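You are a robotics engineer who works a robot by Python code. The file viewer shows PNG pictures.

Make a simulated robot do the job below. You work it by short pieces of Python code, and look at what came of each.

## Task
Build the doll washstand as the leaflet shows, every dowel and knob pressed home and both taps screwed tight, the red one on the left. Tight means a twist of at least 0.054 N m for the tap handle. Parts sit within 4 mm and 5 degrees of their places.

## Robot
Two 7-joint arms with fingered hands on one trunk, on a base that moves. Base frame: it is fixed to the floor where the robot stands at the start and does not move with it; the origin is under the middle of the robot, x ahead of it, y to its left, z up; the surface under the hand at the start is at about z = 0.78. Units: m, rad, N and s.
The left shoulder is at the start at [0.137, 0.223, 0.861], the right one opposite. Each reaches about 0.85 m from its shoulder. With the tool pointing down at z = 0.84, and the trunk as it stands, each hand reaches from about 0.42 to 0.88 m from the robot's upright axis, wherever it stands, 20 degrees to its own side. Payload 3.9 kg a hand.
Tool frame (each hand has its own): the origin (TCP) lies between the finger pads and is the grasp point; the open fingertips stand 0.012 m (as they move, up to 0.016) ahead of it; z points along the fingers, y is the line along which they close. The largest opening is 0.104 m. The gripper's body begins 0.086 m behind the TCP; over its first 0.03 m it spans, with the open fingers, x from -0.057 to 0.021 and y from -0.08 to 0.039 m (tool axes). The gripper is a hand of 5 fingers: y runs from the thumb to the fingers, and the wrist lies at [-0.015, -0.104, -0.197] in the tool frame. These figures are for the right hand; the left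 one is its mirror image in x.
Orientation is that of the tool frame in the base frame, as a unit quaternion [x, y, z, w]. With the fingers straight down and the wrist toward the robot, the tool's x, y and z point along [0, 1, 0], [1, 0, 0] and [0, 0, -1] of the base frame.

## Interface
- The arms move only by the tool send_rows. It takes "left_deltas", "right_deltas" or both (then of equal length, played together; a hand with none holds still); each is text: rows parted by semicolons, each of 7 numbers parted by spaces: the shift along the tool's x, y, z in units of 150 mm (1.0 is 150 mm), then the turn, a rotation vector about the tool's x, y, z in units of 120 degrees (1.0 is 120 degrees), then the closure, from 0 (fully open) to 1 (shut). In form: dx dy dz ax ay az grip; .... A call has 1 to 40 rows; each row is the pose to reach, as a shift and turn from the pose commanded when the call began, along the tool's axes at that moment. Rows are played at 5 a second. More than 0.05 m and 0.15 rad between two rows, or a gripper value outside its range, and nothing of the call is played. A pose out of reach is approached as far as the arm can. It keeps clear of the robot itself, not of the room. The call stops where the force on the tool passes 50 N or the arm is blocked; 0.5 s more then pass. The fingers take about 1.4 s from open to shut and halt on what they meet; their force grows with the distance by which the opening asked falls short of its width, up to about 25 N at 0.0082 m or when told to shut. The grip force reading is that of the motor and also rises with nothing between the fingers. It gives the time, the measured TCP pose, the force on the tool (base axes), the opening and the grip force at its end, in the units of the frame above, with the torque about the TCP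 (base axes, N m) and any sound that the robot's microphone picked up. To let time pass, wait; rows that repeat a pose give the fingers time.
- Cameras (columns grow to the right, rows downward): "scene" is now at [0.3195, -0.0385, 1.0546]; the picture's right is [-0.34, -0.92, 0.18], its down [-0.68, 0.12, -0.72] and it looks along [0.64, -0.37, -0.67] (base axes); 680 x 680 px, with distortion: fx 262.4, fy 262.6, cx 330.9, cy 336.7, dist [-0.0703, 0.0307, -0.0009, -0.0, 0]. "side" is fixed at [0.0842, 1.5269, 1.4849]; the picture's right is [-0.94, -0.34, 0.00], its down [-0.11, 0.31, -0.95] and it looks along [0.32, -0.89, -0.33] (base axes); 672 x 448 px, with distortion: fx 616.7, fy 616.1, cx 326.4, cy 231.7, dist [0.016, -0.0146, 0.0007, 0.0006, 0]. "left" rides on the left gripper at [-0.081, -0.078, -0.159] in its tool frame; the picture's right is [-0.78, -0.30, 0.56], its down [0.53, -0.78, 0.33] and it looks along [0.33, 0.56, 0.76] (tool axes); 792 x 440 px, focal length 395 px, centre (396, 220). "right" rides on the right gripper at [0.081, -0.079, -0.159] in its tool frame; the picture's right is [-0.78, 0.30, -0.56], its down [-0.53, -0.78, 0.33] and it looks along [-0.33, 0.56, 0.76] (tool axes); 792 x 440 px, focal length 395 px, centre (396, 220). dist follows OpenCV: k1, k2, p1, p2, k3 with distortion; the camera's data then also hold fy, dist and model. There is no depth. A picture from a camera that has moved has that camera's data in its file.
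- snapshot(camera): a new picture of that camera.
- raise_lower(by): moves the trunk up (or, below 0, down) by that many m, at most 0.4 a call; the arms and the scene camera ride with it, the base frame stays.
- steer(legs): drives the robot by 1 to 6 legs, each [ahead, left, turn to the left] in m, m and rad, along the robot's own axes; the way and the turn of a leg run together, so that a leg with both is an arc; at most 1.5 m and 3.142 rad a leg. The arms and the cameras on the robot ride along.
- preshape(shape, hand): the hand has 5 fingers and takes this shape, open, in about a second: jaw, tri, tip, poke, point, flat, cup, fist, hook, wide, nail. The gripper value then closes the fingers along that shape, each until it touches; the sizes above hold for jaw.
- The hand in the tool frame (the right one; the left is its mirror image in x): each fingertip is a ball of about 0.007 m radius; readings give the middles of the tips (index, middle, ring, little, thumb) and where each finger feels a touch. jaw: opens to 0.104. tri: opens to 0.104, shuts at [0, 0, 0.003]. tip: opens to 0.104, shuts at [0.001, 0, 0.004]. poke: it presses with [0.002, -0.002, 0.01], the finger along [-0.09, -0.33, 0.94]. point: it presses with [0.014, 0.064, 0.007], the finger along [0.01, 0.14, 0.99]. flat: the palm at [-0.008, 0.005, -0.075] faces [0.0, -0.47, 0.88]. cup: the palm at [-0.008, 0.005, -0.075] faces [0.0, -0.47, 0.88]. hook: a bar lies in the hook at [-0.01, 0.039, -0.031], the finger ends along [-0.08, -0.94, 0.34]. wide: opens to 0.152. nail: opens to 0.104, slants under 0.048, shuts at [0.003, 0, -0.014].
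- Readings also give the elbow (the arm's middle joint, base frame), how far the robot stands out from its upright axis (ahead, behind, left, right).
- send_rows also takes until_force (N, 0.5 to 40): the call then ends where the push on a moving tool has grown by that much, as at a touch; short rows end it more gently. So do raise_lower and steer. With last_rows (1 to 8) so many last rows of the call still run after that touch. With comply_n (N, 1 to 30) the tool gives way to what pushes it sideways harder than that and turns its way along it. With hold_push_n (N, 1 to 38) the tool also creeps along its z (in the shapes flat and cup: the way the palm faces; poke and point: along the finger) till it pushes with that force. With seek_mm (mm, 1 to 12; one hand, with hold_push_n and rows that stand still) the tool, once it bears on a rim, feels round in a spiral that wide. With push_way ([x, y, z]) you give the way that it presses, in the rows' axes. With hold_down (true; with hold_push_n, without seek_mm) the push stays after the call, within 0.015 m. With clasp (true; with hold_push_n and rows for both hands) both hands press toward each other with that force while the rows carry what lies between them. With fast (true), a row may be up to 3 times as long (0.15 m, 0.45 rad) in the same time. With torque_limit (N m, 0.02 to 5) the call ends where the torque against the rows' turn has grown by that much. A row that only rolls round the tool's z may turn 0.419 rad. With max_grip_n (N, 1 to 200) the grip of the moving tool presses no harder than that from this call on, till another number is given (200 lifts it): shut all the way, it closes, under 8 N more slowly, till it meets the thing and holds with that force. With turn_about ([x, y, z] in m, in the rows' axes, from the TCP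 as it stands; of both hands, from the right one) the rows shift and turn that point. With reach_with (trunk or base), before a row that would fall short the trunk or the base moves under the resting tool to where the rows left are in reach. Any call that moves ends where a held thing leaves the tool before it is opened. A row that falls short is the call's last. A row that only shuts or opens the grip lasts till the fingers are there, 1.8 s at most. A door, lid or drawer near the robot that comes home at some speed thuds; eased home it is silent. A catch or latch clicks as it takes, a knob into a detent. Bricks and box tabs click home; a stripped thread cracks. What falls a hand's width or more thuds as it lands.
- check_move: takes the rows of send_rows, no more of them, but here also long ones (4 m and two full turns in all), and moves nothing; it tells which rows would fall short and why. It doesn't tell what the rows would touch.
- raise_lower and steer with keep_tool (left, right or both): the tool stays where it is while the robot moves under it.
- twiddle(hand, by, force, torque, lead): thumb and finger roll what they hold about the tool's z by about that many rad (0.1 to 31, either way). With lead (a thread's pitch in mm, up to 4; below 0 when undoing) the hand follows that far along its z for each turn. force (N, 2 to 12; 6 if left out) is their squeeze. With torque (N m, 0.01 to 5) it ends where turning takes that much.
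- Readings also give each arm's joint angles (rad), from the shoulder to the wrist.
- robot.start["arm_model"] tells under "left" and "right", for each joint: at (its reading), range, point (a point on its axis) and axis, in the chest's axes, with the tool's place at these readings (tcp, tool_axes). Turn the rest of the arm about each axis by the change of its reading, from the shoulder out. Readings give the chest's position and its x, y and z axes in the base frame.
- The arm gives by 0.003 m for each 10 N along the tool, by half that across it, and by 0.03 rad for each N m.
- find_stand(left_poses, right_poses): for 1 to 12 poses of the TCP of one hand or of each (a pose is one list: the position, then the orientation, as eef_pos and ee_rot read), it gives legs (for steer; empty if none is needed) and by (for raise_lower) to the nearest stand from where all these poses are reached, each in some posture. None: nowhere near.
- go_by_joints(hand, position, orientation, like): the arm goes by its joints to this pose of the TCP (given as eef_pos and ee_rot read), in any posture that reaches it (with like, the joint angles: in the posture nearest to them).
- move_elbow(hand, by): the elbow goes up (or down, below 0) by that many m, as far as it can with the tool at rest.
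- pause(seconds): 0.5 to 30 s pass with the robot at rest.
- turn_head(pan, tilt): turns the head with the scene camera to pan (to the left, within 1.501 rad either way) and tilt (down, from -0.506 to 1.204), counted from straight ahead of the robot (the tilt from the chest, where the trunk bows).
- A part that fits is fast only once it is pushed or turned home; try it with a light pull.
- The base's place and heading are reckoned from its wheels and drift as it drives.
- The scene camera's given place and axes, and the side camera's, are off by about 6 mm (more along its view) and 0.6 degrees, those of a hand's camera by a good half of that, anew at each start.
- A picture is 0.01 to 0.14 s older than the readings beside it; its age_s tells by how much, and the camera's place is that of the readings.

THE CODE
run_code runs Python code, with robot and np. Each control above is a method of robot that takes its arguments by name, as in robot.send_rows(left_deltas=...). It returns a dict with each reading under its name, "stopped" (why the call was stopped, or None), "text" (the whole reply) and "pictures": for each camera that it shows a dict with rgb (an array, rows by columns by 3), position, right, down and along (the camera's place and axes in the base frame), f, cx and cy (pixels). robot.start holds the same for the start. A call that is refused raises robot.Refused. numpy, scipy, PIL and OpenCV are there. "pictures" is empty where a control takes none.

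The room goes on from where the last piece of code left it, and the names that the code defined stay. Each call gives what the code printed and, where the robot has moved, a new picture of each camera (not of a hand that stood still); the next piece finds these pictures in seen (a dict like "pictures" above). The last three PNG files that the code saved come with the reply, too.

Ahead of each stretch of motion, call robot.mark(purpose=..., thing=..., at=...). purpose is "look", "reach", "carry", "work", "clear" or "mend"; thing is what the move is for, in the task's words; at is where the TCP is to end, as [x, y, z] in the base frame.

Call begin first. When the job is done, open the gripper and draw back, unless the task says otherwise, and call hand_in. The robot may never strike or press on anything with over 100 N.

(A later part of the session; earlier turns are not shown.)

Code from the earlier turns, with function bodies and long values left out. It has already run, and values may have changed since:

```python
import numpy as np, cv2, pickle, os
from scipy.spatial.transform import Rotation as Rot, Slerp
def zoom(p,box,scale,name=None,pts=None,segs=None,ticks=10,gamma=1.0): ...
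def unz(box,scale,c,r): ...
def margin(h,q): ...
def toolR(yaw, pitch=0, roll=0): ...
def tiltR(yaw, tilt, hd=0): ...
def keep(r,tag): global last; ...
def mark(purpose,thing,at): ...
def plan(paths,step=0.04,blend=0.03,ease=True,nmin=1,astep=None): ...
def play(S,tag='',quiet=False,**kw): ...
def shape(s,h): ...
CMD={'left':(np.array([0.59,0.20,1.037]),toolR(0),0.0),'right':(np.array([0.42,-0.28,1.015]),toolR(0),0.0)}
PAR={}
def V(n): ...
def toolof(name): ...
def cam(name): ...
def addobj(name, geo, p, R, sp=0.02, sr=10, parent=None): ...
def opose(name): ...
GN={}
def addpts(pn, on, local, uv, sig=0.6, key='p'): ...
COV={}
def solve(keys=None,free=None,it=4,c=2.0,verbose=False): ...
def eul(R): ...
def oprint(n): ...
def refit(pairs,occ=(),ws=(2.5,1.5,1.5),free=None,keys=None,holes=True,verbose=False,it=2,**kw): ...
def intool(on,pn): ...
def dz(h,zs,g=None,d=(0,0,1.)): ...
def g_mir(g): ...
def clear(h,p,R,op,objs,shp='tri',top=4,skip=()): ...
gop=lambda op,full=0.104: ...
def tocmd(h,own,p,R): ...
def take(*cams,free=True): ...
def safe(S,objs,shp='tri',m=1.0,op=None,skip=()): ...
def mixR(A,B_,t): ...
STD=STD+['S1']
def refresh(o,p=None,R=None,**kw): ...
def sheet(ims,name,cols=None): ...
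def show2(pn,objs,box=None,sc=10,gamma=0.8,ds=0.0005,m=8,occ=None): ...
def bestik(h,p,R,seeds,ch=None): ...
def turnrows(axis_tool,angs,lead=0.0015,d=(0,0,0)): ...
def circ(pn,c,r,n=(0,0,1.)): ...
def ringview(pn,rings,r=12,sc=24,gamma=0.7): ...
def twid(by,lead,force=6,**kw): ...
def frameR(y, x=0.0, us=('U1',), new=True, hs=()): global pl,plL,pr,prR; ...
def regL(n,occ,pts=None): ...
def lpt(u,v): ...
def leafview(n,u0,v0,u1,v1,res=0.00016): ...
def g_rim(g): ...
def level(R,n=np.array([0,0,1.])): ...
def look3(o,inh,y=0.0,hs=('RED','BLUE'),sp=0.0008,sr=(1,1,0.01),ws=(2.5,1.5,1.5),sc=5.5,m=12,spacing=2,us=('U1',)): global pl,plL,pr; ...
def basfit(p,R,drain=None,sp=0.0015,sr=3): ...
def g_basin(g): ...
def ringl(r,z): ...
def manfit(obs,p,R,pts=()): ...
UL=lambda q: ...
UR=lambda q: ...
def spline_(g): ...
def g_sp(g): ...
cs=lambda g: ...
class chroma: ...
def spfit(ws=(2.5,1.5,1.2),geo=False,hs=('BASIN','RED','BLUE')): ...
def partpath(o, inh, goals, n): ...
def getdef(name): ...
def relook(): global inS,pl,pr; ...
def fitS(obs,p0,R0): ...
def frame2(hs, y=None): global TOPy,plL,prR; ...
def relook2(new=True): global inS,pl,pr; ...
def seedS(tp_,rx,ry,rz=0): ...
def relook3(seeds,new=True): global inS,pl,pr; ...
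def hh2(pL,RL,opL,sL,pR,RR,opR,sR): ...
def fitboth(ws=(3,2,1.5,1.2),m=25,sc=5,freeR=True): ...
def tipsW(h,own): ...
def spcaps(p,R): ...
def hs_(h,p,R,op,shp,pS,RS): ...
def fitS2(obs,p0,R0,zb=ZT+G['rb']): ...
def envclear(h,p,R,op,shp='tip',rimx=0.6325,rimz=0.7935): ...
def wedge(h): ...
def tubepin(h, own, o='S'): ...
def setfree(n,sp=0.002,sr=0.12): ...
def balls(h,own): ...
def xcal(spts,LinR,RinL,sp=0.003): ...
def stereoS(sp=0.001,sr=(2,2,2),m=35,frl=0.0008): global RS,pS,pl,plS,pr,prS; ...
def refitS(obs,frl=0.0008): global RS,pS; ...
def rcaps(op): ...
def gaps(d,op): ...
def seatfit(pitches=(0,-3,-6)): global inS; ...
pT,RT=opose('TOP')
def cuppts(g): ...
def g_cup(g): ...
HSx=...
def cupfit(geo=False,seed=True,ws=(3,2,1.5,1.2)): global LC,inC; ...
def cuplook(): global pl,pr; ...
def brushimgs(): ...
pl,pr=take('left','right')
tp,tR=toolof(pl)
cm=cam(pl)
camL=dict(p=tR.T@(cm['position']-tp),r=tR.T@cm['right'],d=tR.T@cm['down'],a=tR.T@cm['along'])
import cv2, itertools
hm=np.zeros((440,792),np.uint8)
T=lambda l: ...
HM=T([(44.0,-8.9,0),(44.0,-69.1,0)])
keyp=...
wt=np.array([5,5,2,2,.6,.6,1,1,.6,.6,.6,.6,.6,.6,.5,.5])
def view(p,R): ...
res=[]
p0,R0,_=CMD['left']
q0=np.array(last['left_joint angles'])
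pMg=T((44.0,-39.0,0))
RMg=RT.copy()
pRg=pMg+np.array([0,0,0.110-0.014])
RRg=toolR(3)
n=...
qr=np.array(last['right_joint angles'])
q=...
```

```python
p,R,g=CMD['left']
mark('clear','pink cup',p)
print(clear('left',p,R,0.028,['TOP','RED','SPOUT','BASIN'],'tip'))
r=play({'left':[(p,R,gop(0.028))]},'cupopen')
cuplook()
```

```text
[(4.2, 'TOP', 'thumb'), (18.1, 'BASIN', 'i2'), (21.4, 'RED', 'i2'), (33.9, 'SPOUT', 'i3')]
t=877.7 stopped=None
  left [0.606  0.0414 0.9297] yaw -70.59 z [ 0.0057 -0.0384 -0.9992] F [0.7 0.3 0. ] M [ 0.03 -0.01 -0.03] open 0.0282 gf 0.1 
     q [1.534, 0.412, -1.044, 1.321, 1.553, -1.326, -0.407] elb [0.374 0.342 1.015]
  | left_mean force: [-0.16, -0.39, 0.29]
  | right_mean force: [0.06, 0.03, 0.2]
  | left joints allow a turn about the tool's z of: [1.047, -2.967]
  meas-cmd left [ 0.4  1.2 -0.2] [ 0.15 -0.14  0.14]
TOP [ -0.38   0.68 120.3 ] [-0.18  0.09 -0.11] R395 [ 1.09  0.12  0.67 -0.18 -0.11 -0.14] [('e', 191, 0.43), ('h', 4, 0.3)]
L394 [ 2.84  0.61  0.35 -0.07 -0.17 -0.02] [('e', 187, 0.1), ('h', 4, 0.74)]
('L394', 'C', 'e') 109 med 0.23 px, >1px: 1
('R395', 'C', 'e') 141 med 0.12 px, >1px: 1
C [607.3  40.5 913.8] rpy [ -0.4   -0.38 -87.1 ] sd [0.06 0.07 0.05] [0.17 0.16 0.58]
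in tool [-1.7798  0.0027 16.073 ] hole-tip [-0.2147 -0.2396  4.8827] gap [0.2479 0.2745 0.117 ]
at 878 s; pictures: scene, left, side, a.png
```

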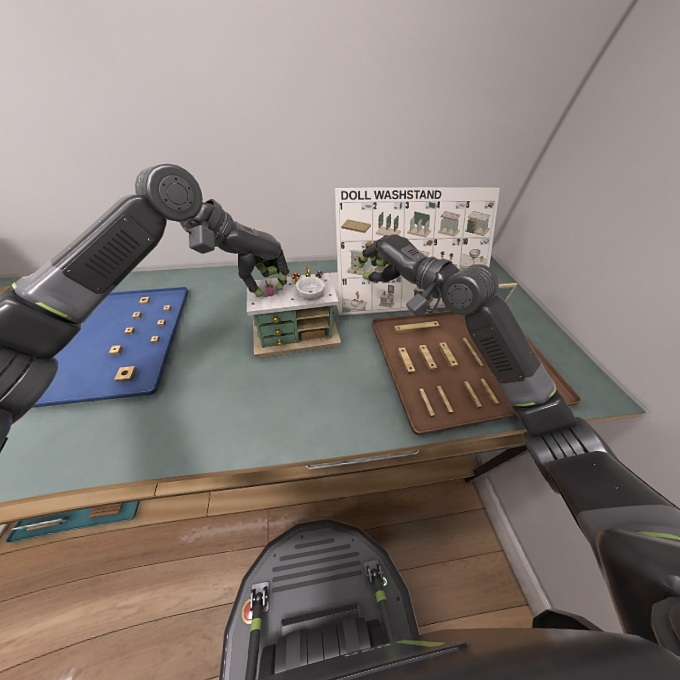

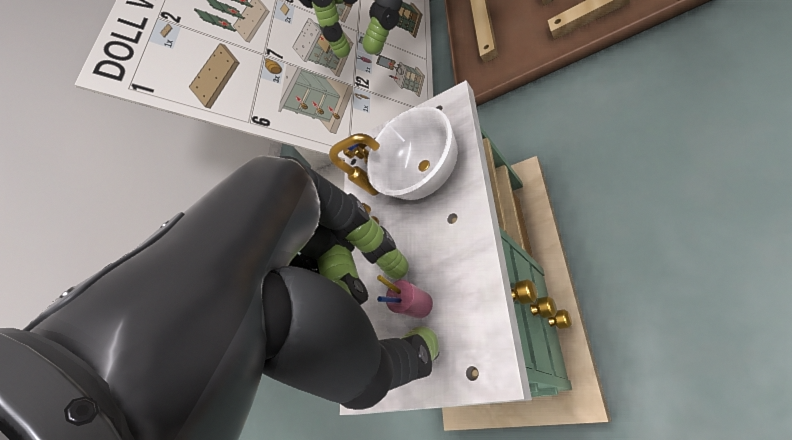

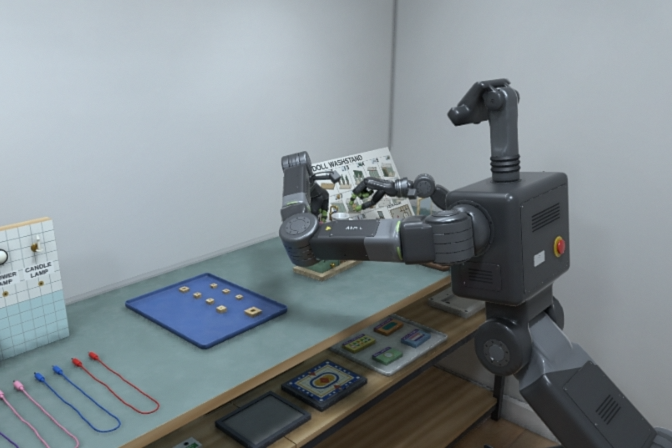

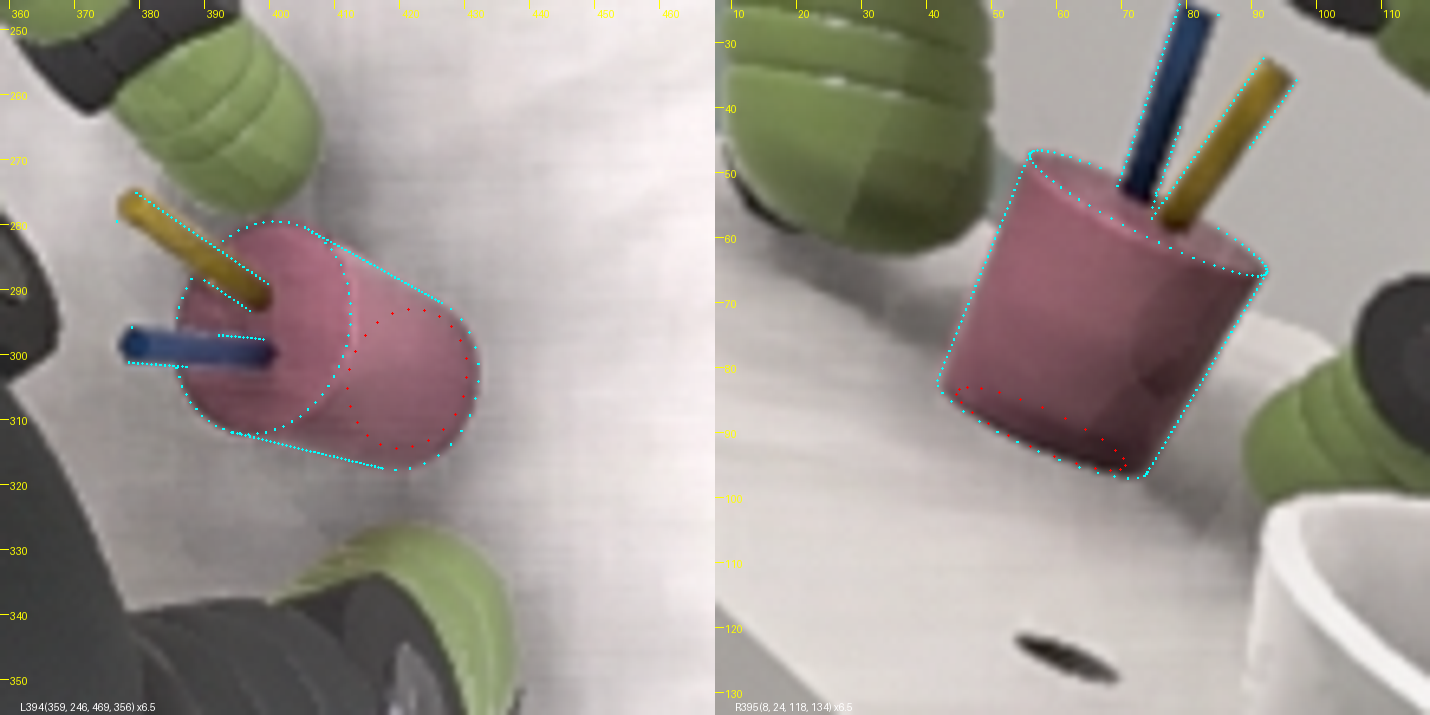

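```python
pc,Rc=opose('C'); pT_,RT_=opose('TOP')
addobj('CUP','cupg',RT_.T@(pc-pT_),RT_.T@Rc,parent='TOP'); oprint('CUP')
HSx=['BASIN','RED','BLUE','SPOUT','CUP']
p,R,g=CMD['left']
pLo=np.array([0.71,0.05,0.952]); RLo=tiltR(-80,30,-60)
print(view(pLo,RLo))
pm,Rm=opose('mr')
pPre=np.array([pm[0],pm[1],0.945]); RPre=toolR(0)
gR=CMD['right'][2]
paths={'left':[(p+[0,0,0.046],R,g),(np.array([0.66,0.048,0.976]),mixR(R,RLo,0.5),g),(pLo,RLo,g)],
       'right':[(np.array([0.615,-0.25,0.965]),mixR(CMD['right'][1],RPre,0.4),gR),(np.array([0.59,-0.42,0.965]),mixR(CMD['right'][1],RPre,0.9),gR),(pPre,RPre,gR)]}
S=plan(paths,step=0.03,blend=0.015)
print(safe(S,STD+HSx+['mr'],'tip',op={'left':0.028,'right':0.009}))
print([envclear('right',p_,R_,0.009) for p_,R_,_ in S['right'][::3]])
print(envclear('right',pPre,RPre,0.104,'tri'))
for i,(p_,R_,_) in enumerate(S['left'][:8]): print(np.round(p_*1000,1),clear('left',p_,R_,0.028,['CUP','RED','SPOUT'],'tip',top=2))
```

```text
CUP [607.3  40.5 913.8] rpy [ -0.4   -0.38 -87.1 ] sd [0. 0. 0.] [0. 0. 0.]
(array([ True,  True,  True,  True,  True,  True,  True,  True,  True,  True, False,  True,  True,  True,  True,  True]), np.float64(0.2534065961360271), np.float64(17.1003840330554), np.float64(29.86593226507322), array([0.5821, 0.1682, 1.0401]))
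Traceback (most recent call last):
  File "code486", line 13, in <module>
    print(safe(S,STD+HSx+['mr'],'tip',op={'left':0.028,'right':0.009}))
          ~~~~^^^^^^^^^^^^^^^^^^^^^^^^^^^^^^^^^^^^^^^^^^^^^^^^^^^^^^^^
  File "code147", line 6, in safe
    c_=clearpath(h,dense_[1:],objs[h] if isinstance(objs,dict) else objs,shp[h] if isinstance(shp,dict) else shp,op=op,skip=skip); print(h,'clear',c_); ok&=c_[0][0]>m
TypeError: unsupported operand type(s) for /: 'dict' and 'int'
at 878 s; pictures: none, as the robot has not moved
```

```python
print(safe(S,STD+HSx+['mr'],'tip'))
print([envclear('right',p_,R_,0.009) for p_,R_,_ in S['right'][::3]])
print(envclear('right',pPre,RPre,0.104,'tri'))
for i,(p_,R_,_) in enumerate(S['left'][:9]): print(np.round(p_*1000,1),clear('left',p_,R_,0.028,['CUP','RED','SPOUT'],'tip',top=2))
```

```text
left clear [(5.5, 'CUP', 'thumb', 1), (5.6, 'CUP', 'thumb', 0), (6.1, 'CUP', 'thumb', 2)]
right clear [(29.8, 'mr', 'i1', 43), (30.5, 'mr', 'i1', 42), (31.2, 'mr', 'i1', 41)]
left 15 rows; sim err 0.0001 margin 0.63 elbow zmin 1.00 q end [ 1.47  0.28 -0.77  0.81  1.8  -1.19 -1.19] elb [0.38 0.31 1.  ]
right 15 rows; sim err 0.0001 margin 0.47 elbow zmin 0.86 q end [ 1.14  1.01 -0.35  1.39  1.04 -1.53  0.02] elb [ 0.23 -0.49  0.98]
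every row is in reach
True
[[(78.0, 'leaf', 'i1'), (142.2, 'rim', 'thumb2'), (137.4, 'table', 'thumb')], [(102.2, 'leaf', 'i1'), (146.9, 'rim', 'thumb'), (159.5, 'table', 'thumb')], [(117.6, 'leaf', 'i1'), (159.4, 'rim', 'thumb'), (169.7, 'table', 'thumb')], [(125.1, 'leaf', 'i2'), (163.5, 'rim', 'i1'), (171.8, 'table', 'thumb')], [(120.5, 'leaf', 'i2'), (149.6, 'rim', 'i1'), (159.9, 'table', 'thumb')]]
[(79.5, 'leaf', 'i1'), (141.2, 'rim', 'i1'), (153.5, 'table', 'thumb')]
[605.6  40.1 937.2] [(5.5, 'CUP', 'thumb'), (23.9, 'RED', 'i2')]
[605.6  40.1 950.6] [(8.0, 'CUP', 'thumb'), (31.4, 'RED', 'i1')]
[605.7  40.2 967.1] [(12.5, 'CUP', 'thumb'), (40.2, 'RED', 'i1')]
[610.8  40.9 975.8] [(17.6, 'CUP', 'thumb'), (44.7, 'RED', 'i1')]
[621.4  42.4 975.9] [(18.7, 'CUP', 'thumb'), (43.2, 'RED', 'i1')]
[632.1  44.  975.9] [(23.7, 'CUP', 'thumb'), (43.3, 'RED', 'i1')]
[642.8  45.5 976. ] [(31.4, 'CUP', 'thumb'), (45.6, 'RED', 'i1')]
[653.5  47.1 976. ] [(40.5, 'CUP', 'thumb'), (49.5, 'RED', 'i1')]
[663.9  48.1 974. ] [(49.3, 'CUP', 'thumb'), (52.4, 'RED', 'i1')]
at 878 s; pictures: scene, side
```

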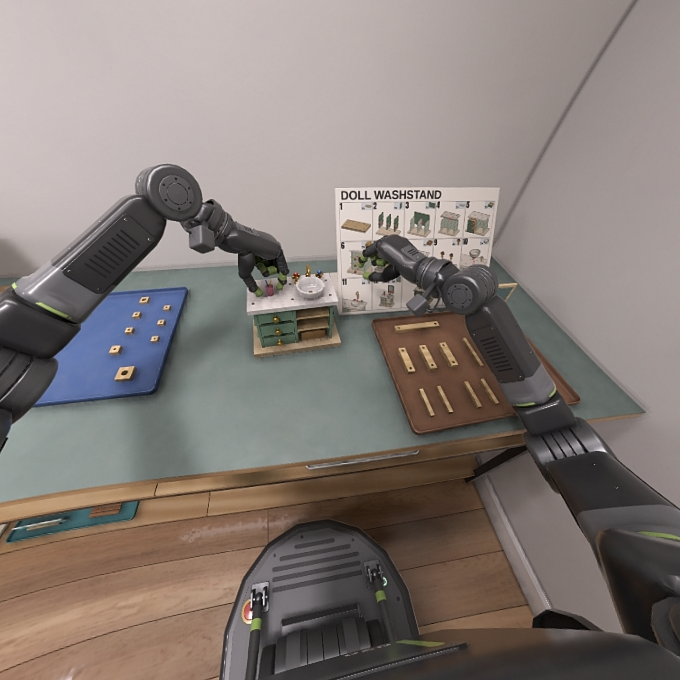

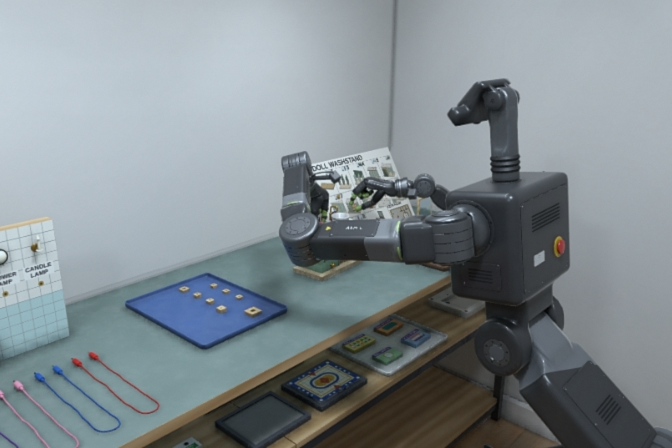

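```python
mark('reach','mirror',pPre)
r=play(S,'tomirror')
shape('tri','right')
pl,pr,ps=take('left','right','scene')
print(pl,pr,ps)
```

```text
t=881.1 stopped=None
  left [0.7108 0.0497 0.9514] yaw -82.82 z [ 0.2476 -0.4325 -0.867 ] F [ 0.2 -0.   0. ] M [ 0.04 -0.04 -0.02] open 0.028 gf 0.0 
     q [1.456, 0.281, -0.744, 0.824, 1.778, -1.197, -1.183] elb [0.379 0.305 0.996]
  right [ 0.5879 -0.4874  0.9456] yaw -0.09 z [-0.0027  0.0067 -1.    ] F [ 0.2 -0.5 -0.3] M [ 0.    0.02 -0.04] open 0.0084 gf 0.1 
     q [1.131, 1.018, -0.335, 1.407, 1.051, -1.534, 0.035] elb [ 0.227 -0.493  0.981]
  | left joints allow a turn about the tool's z of: [0.349, -3.142]
  | right joints allow a turn about the tool's z of: [2.443, -1.222]
  meas-cmd left [ 0.8 -0.3 -0.6] [ 0.05  0.12 -0.08]
  meas-cmd right [-2.  -1.4  0.6] [ 0.38  0.15 -0.09]
right tri 0.1028 [[0.0075, 0.0575, 0.003], [-0.0087, 0.0551, 0.0054], [-0.0255, -0.0076, -0.0546], [-0.0357, -0.0083, -0.062], [0.0001, -0.0592, 0.0021]]
L396 R397 C398
at 882 s; pictures: scene, right, left, side
```

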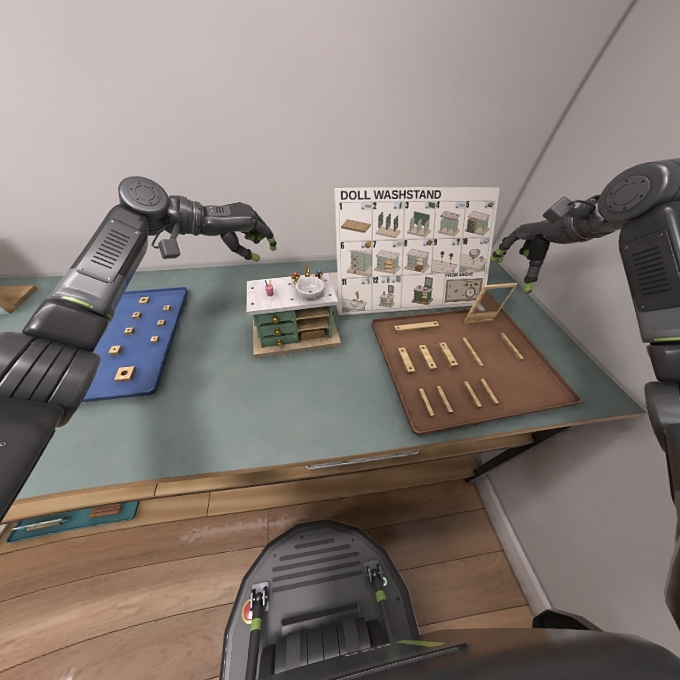

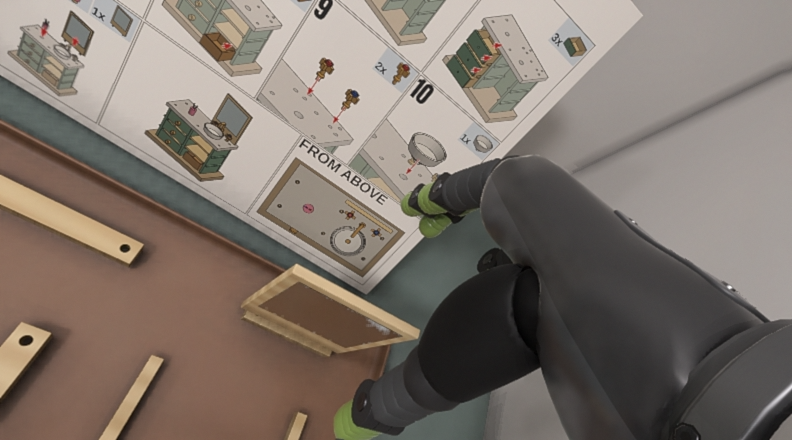

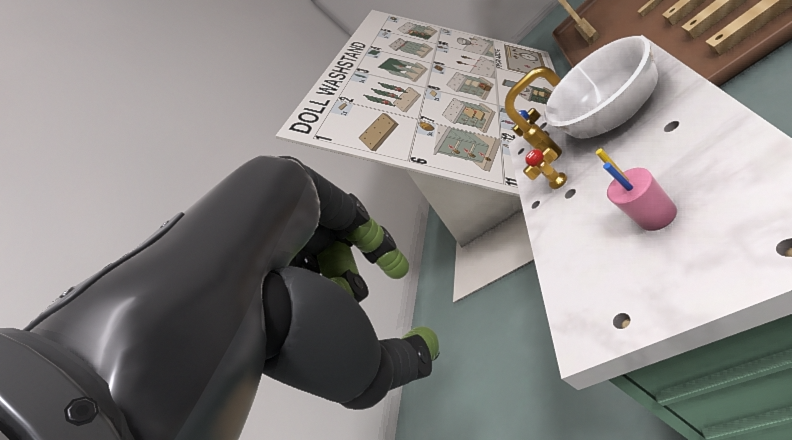

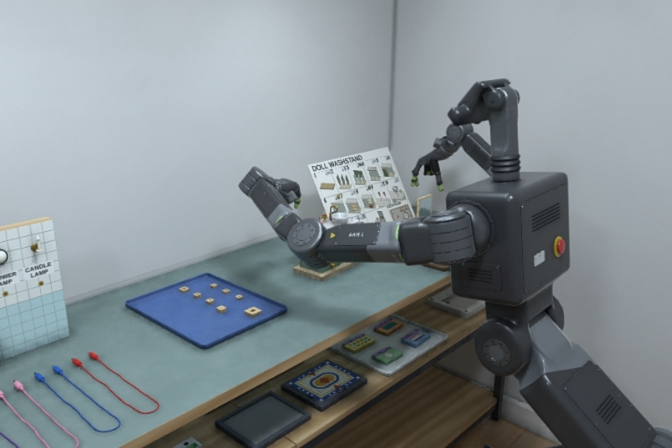

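```python
a=show2(pr,['mr'],box=(225,245,435,375),sc=6)
b=zoom(cam(pr),(0,0,420,300),3,ticks=0,gamma=0.9)
sheet([a],'a.png',cols=1); b.save('b.png')
c_=show2(ps,['mr'],box=(455,270,530,335),sc=12); c_.save('c.png')
```

```text
at 882 s; pictures: a.png, b.png, c.png
```

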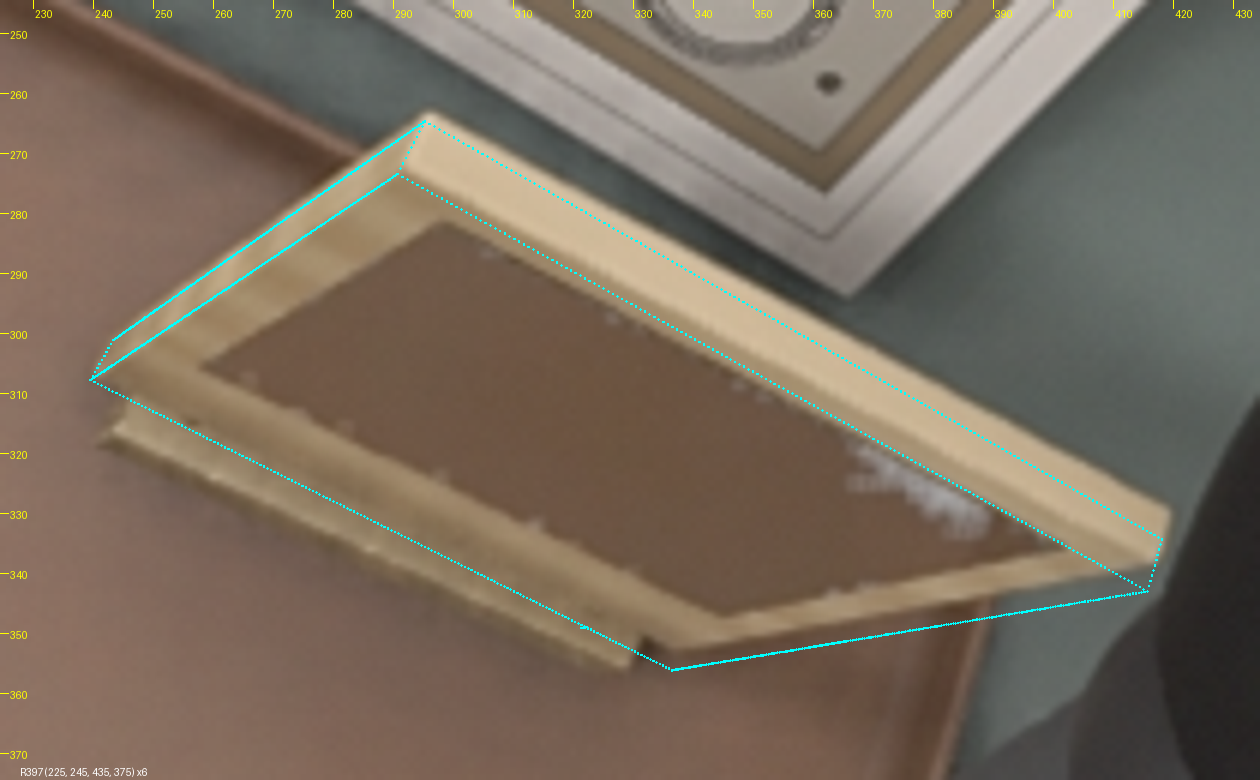

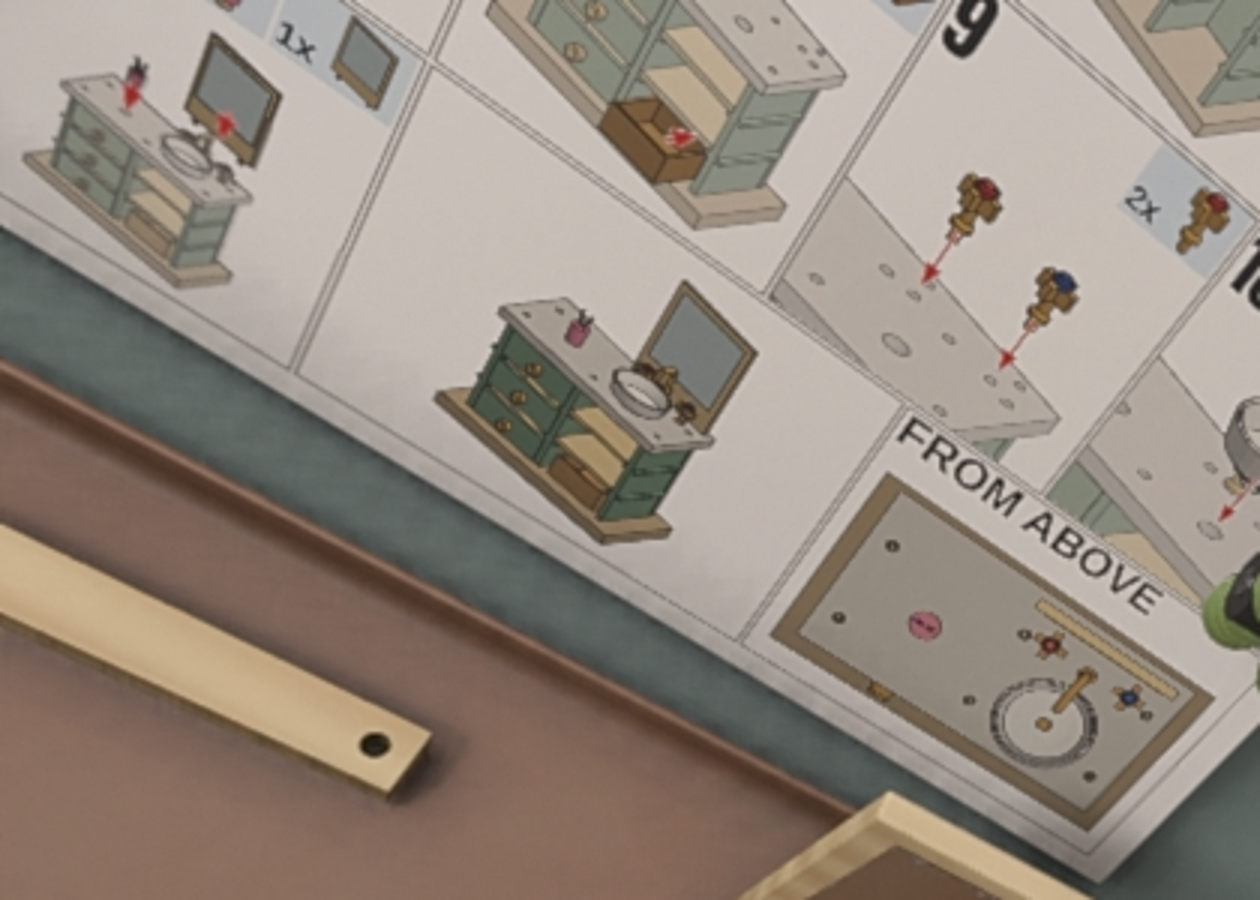

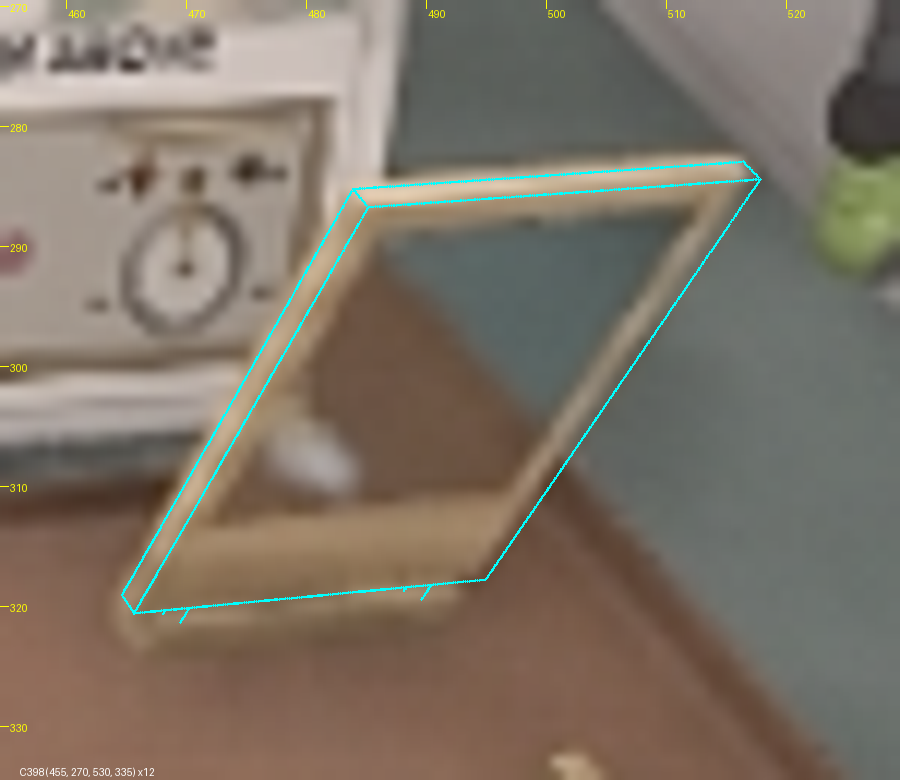

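```python
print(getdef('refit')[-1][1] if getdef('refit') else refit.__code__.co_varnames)
print(getdef('addpts')[-1][1] if getdef('addpts') else '')
print(getdef('solve')[-1][1][:1500] if getdef('solve') else '')
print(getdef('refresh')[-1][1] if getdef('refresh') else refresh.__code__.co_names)
print(PAR[pr],PAR['geo:mir'])
```

```text
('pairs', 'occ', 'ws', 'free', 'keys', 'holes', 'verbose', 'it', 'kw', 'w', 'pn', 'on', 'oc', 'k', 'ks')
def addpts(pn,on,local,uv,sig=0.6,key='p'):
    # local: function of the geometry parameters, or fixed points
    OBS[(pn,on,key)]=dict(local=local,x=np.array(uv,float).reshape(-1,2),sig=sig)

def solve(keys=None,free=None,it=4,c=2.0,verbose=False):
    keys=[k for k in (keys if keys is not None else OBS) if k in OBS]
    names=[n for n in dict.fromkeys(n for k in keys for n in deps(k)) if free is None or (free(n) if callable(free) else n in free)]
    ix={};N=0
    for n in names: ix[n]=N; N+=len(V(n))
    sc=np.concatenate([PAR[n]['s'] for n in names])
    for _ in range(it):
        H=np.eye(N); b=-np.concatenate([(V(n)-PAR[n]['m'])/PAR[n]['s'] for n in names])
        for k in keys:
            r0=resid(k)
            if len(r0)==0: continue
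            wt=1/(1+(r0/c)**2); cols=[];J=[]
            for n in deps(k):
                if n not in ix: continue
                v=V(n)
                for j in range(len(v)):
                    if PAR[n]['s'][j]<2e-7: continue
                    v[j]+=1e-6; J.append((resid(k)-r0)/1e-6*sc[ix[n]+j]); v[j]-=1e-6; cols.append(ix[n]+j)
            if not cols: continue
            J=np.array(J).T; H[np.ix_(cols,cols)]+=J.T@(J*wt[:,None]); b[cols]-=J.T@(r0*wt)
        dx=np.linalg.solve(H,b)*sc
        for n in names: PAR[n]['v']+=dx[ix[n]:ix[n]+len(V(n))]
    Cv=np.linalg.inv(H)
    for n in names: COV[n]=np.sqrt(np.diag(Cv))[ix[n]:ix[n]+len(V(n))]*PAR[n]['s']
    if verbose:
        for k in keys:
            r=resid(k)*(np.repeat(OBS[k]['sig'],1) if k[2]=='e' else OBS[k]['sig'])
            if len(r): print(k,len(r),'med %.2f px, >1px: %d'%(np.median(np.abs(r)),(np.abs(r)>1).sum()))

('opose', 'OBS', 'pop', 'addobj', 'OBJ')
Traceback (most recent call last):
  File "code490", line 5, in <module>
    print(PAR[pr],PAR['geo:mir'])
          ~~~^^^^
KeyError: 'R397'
at 882 s; pictures: none, as the robot has not moved
```

```python
print([k for k in PAR if '397' in k or '398' in k or '396' in k or '395' in k], [k for k in PAR if k.startswith('cam') or k.startswith('mount')][:10])
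print(getdef('deps')[-1][1]); print(getdef('resid')[-1][1][:900])
print(PAR['geo:mir'])
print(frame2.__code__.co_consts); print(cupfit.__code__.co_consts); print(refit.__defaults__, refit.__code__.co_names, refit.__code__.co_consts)
```

```text
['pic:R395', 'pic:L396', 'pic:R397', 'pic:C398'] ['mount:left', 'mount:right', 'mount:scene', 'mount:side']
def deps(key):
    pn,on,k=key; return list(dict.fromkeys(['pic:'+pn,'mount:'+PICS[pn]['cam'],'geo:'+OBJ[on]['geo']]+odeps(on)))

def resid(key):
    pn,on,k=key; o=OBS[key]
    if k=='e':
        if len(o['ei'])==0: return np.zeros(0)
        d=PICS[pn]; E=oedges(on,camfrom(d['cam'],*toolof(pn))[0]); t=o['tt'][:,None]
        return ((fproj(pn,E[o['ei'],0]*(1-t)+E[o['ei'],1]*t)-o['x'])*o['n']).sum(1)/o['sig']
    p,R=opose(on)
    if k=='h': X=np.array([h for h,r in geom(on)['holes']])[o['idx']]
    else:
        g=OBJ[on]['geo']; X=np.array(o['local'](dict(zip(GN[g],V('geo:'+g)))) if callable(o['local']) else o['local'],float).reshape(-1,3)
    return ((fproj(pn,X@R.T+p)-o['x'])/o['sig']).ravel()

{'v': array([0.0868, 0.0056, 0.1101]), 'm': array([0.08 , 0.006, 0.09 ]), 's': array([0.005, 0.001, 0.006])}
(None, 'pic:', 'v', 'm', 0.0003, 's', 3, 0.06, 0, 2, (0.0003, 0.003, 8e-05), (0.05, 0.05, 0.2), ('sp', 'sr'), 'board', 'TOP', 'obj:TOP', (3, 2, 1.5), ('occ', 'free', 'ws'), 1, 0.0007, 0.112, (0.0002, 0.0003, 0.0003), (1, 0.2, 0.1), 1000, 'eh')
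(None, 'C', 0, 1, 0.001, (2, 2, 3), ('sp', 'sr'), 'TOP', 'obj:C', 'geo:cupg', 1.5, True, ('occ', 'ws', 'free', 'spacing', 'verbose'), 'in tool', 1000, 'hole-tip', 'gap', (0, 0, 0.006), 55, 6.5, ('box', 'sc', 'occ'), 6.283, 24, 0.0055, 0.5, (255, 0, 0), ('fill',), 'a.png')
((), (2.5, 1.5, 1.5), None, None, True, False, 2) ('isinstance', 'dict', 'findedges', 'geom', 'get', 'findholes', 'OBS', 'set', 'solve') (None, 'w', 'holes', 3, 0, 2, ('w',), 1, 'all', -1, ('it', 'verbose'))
at 882 s; pictures: none, as the robot has not moved
```

```python
print(PAR['pic:'+pr],PAR['pic:'+ps])
pm,Rm=opose('mr')
addobj('M','mir',pm,Rm,sp=np.array([0.004,0.004,0.001]),sr=np.array([0.7,0.7,4]))
PAR['geo:mir']['m']=V('geo:mir').copy(); PAR['geo:mir']['s']=np.array([0.002,0.0005,0.002])
bx=(225,245,435,375)
uv=[unz(bx,6,*q) for q in [(430,111),(403,165),(1171,511),(1157,562)]]
addpts(pr,'M',lambda g:[(g['t']/2,g['w']/2,g['h']),(-g['t']/2,g['w']/2,g['h']),(g['t']/2,-g['w']/2,g['h']),(-g['t']/2,-g['w']/2,g['h'])],uv,0.6)
fr=['obj:M','geo:mir','pic:'+ps]
solve([(pr,'M','p')],free=['obj:M'],verbose=True)
refit([(pr,'M'),(ps,'M')],ws=(2.5,1.5,1.2),free=fr,verbose=True)
oprint('M'); print(V('geo:mir'),COV['geo:mir'],V('pic:'+ps))
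show2(pr,['M'],box=bx,sc=6).save('a.png')
```

```text
{'v': array([0., 0., 0., 0., 0., 0.]), 'm': array([0., 0., 0., 0., 0., 0.]), 's': array([0.0008, 0.0008, 0.0008, 0.0021, 0.0021, 0.0021])} {'v': array([0., 0., 0., 0., 0., 0.]), 'm': array([0., 0., 0., 0., 0., 0.]), 's': array([0.0012, 0.0012, 0.0012, 0.0021, 0.0021, 0.0021])}
('R397', 'M', 'p') 8 med 0.07 px, >1px: 0
('R397', 'M', 'p') 8 med 0.18 px, >1px: 0
('R397', 'M', 'e') 127 med 0.12 px, >1px: 2
('C398', 'M', 'e') 20 med 0.14 px, >1px: 2
M [ 591.3 -485.7  795. ] rpy [-0.22 -0.    1.5 ] sd [0.31 0.35 0.94] [0.17 0.19 0.12]
[0.086  0.0057 0.1119] [0.0005 0.0001 0.001 ] [ 0.0004 -0.0003  0.0005 -0.0012 -0.0012  0.0002]
at 882 s; pictures: a.png
```

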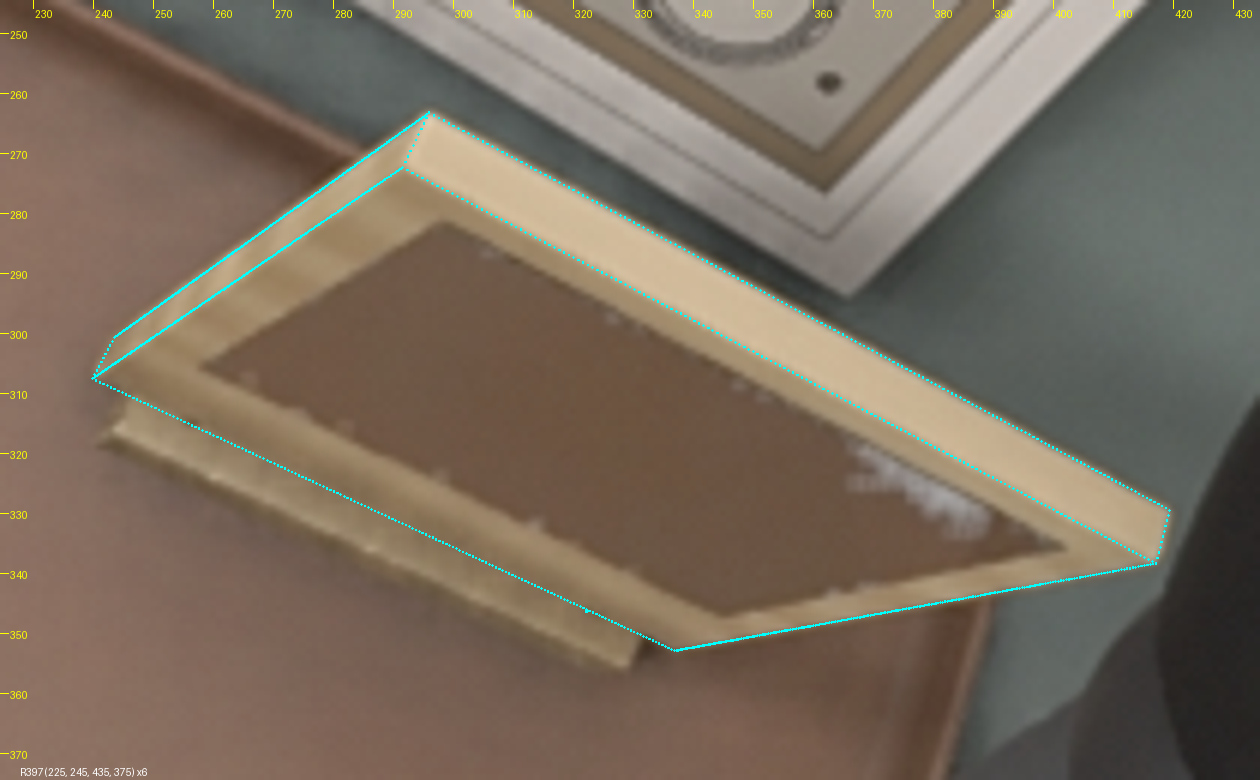

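```python
pm,Rm=opose('M'); hM=V('geo:mir')[2]
pG=pm+Rm@np.array([0,0,hM-0.011]); RG=toolR(1.5)
pc_,Rc_=tocmd('right',pr,pG,RG); print(pG,pc_,eul(Rc_),eul(RG))
pc_=pG+0.5*(pc_-pG); Rc_=RG
S=plan({'right':[(pc_+[0,0,0.025],Rc_,gop(0.045)),(pc_,Rc_,gop(0.026))]},step=0.012,blend=0.01)
if safe(S,['M'],'tri'):
    mark('reach','mirror',pc_)
    r=play(S,'mirdown')
    pr=take('right')
    refresh('M',sp=np.array([0.002,0.002,0.0005]),sr=np.array([0.3,0.3,0.5]))
    refit([(pr,'M')],ws=(3,2,1.5),free=['obj:M'],verbose=True); oprint('M'); 
    print(intool('M',pr)); print(last['right_fingertips'])
    show2(pr,['M'],sc=4).save('a.png')
```

```text
[ 0.5913 -0.4853  0.8959] [ 0.5926 -0.4849  0.8953] [179.96   0.11  91.59] [180.    0.   91.5]
right clear [(8.8, 'M', 'thumb', 22), (9.3, 'M', 'thumb', 21), (9.7, 'M', 'thumb', 20)]
right 8 rows; sim err 0.0001 margin 0.48 elbow zmin 0.96 q end [ 1.01  1.01 -0.33  1.4   1.06 -1.42  0.  ] elb [ 0.22 -0.49  0.96]
every row is in reach
t=884.1 stopped=None
  right [ 0.5912 -0.4854  0.897 ] yaw 1.31 z [ 0.0028  0.0078 -1.    ] F [ 0.2 -0.2 -0.4] M [ 0.   -0.01  0.01] open 0.0287 gf 0.7 
     q [0.988, 1.023, -0.312, 1.424, 1.063, -1.417, 0.016] elb [ 0.21  -0.495  0.959]
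  | right joints allow a turn about the tool's z of: [1.396, -1.222]
  meas-cmd right [-0.8 -0.3  1.4] [ 0.45 -0.16 -0.19]
('R399', 'M', 'e') 116 med 0.32 px, >1px: 3
M [ 591.4 -485.6  794.7] rpy [-0.22 -0.12  1.56] sd [0.21 0.16 0.47] [0.1  0.09 0.16]
(array([-0.001 ,  0.0002,  0.1011]), array([[ 0.0037,  1.    ,  0.0073],
       [ 1.    , -0.0037, -0.0007],
       [-0.0007,  0.0073, -1.    ]]))
[[0.0084, 0.0208, 0.0044], [-0.0086, 0.0213, 0.0041], [-0.0251, -0.0075, -0.0558], [-0.0357, -0.0083, -0.062], [0.0004, -0.0223, 0.0029]]
at 884 s; pictures: scene, right, side, a.png
```

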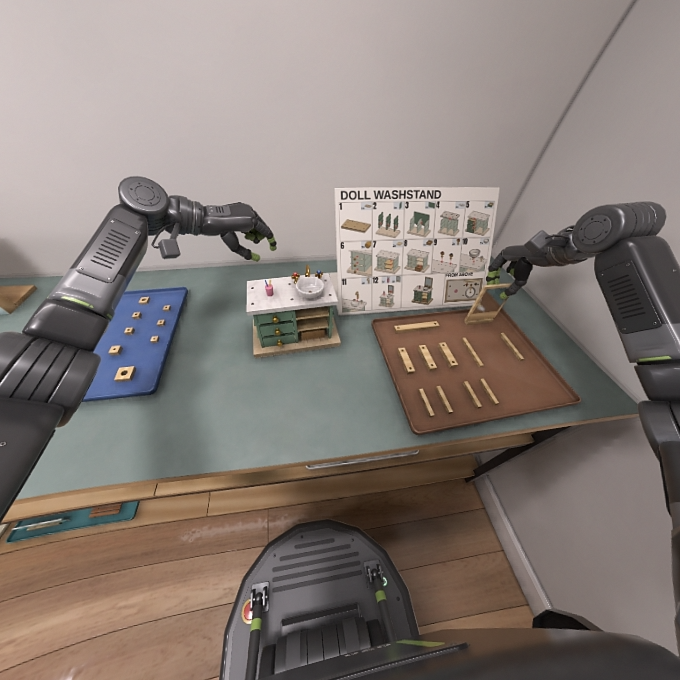

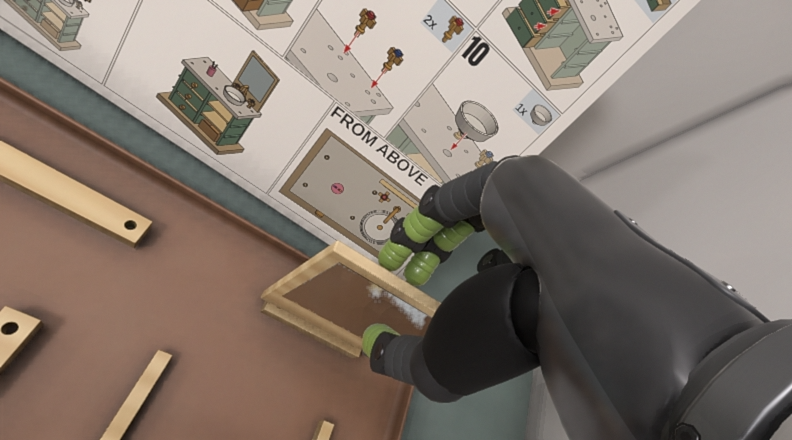

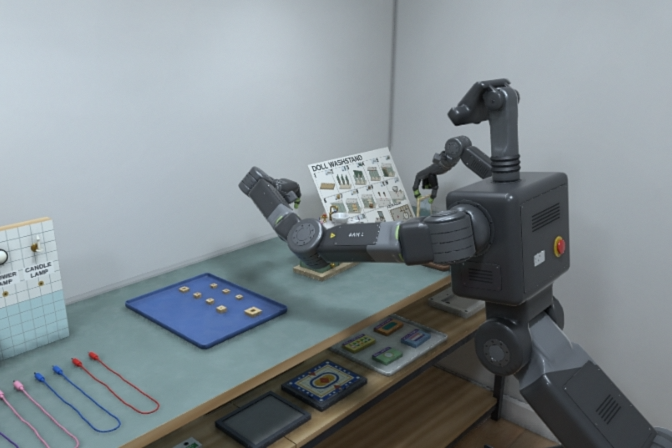

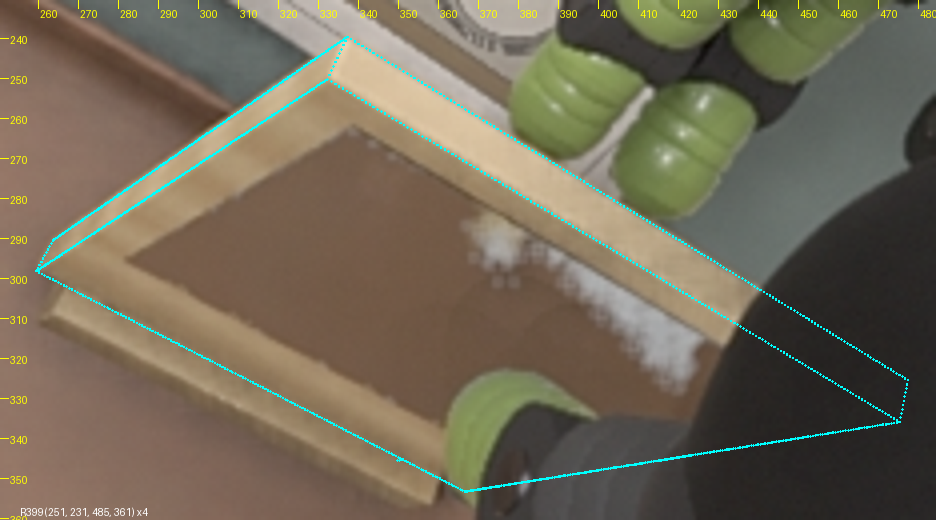

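```python
p,R,g=CMD['right']
r=play({'right':[(p,R,1.0)]},'mirgrip',max_grip_n=9)
print(last['right_fingertips'])
if last['right_opening']<0.008 and last['right_grasp_force']>4:
    mark('carry','mirror',p+[0,0,0.03])
    r=play(dz('right',[0.003,0.008,0.015,0.023,0.032]),'mirlift',until_force=6) if False else play({'right':[(p+[0,0,z],R,1.0) for z in (0.003,0.008,0.015,0.024,0.034)]},'mirlift',until_force=6)
pr,ps=take('right','scene')
```

```text
t=885.6 stopped=None
  right [ 0.5913 -0.4853  0.8973] yaw 1.31 z [ 0.0028  0.0078 -1.    ] F [-0.5  0.   0.3] M [-0.    0.01 -0.02] open 0.0 gf 8.7 
     q [0.99, 1.023, -0.312, 1.424, 1.061, -1.417, 0.016] elb [ 0.213 -0.495  0.963]
  | left_mean force: [0.14, 0.01, 0.01]
  | right_mean force: [0.23, -0.14, 0.14]
  | right_touch: [[0.0092, -0.0003, 0.005], [-0.0089, 0.0007, 0.0039], -, -, [0.0001, -0.0048, 0.0032]]
  | right joints allow a turn about the tool's z of: [1.396, -1.222]
  meas-cmd right [-0.7 -0.2  1.7] [ 0.45 -0.16 -0.19]
[[0.0091, 0.0053, 0.0047], [-0.009, 0.0062, 0.0035], [-0.0245, -0.0066, -0.0571], [-0.0356, -0.0077, -0.0627], [-0.0001, -0.0108, 0.0029]]
t=887.4 stopped=None
  right [ 0.5902 -0.4848  0.9308] yaw 1.31 z [ 0.0028  0.0078 -1.    ] F [-0.5 -1.7 -0.5] M [-0.02 -0.01 -0.02] open 0.0 gf 8.9 
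     q [1.084, 1.014, -0.325, 1.408, 1.059, -1.494, 0.012] elb [ 0.222 -0.491  0.969]
  | right_touch: [[0.0081, 0.0002, 0.0034], [-0.0091, 0.0016, 0.0037], -, -, [0.0003, -0.0044, 0.0028]]
  | right joints allow a turn about the tool's z of: [2.443, -1.222]
  meas-cmd right [-1.8  0.3  1.2] [ 0.45 -0.16 -0.19]
at 887 s; pictures: scene, right, side
```

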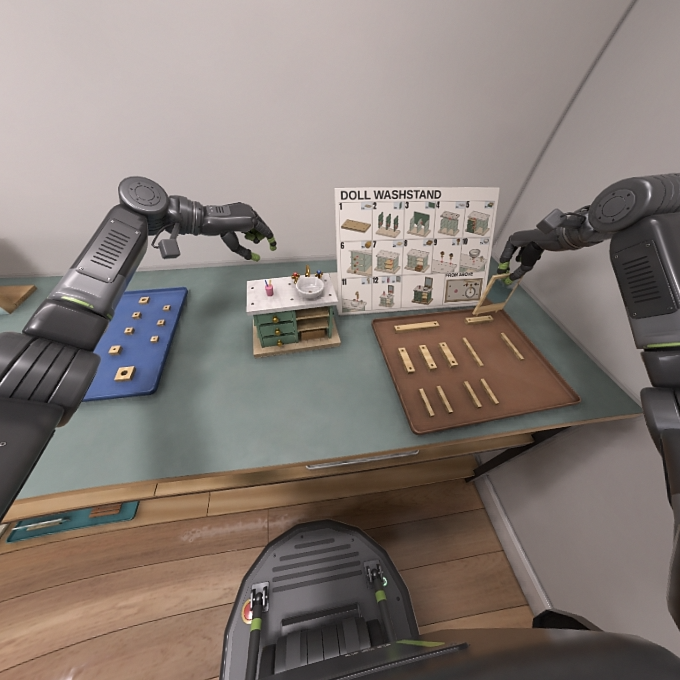

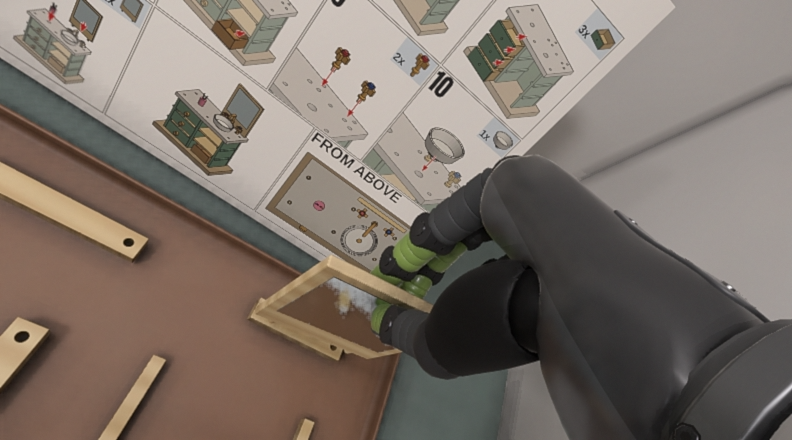

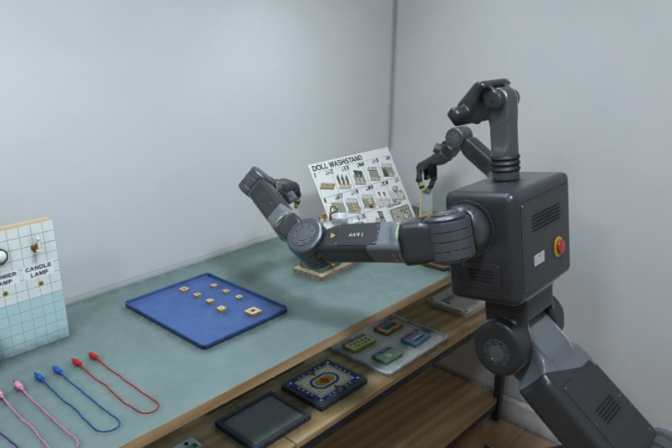

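```python
print(last['right_fingertips'])
tp,tR=toolof(pr)
inM=(np.array([-0.001,-0.002,0.1011]),np.array([[0.0037,1,0.0073],[1,-0.0037,-0.0007],[-0.0007,0.0073,-1.]]))
inM=(inM[0],Rot.from_matrix(inM[1]).as_matrix())
refresh('M',tp+tR@inM[0],tR@inM[1],sp=0.008,sr=6)
bx=(235,240,445,370)
a=show2(pr,['M'],box=bx,sc=6); a.save('a.png')
show2(ps,['M'],box=(460,260,535,325),sc=12).save('c.png')
```

```text
[[0.0089, 0.0047, 0.0059], [-0.009, 0.0062, 0.0035], [-0.0253, -0.0045, -0.0647], [-0.0367, -0.0048, -0.0704], [-0.0001, -0.0108, 0.0029]]
at 887 s; pictures: a.png, c.png
```

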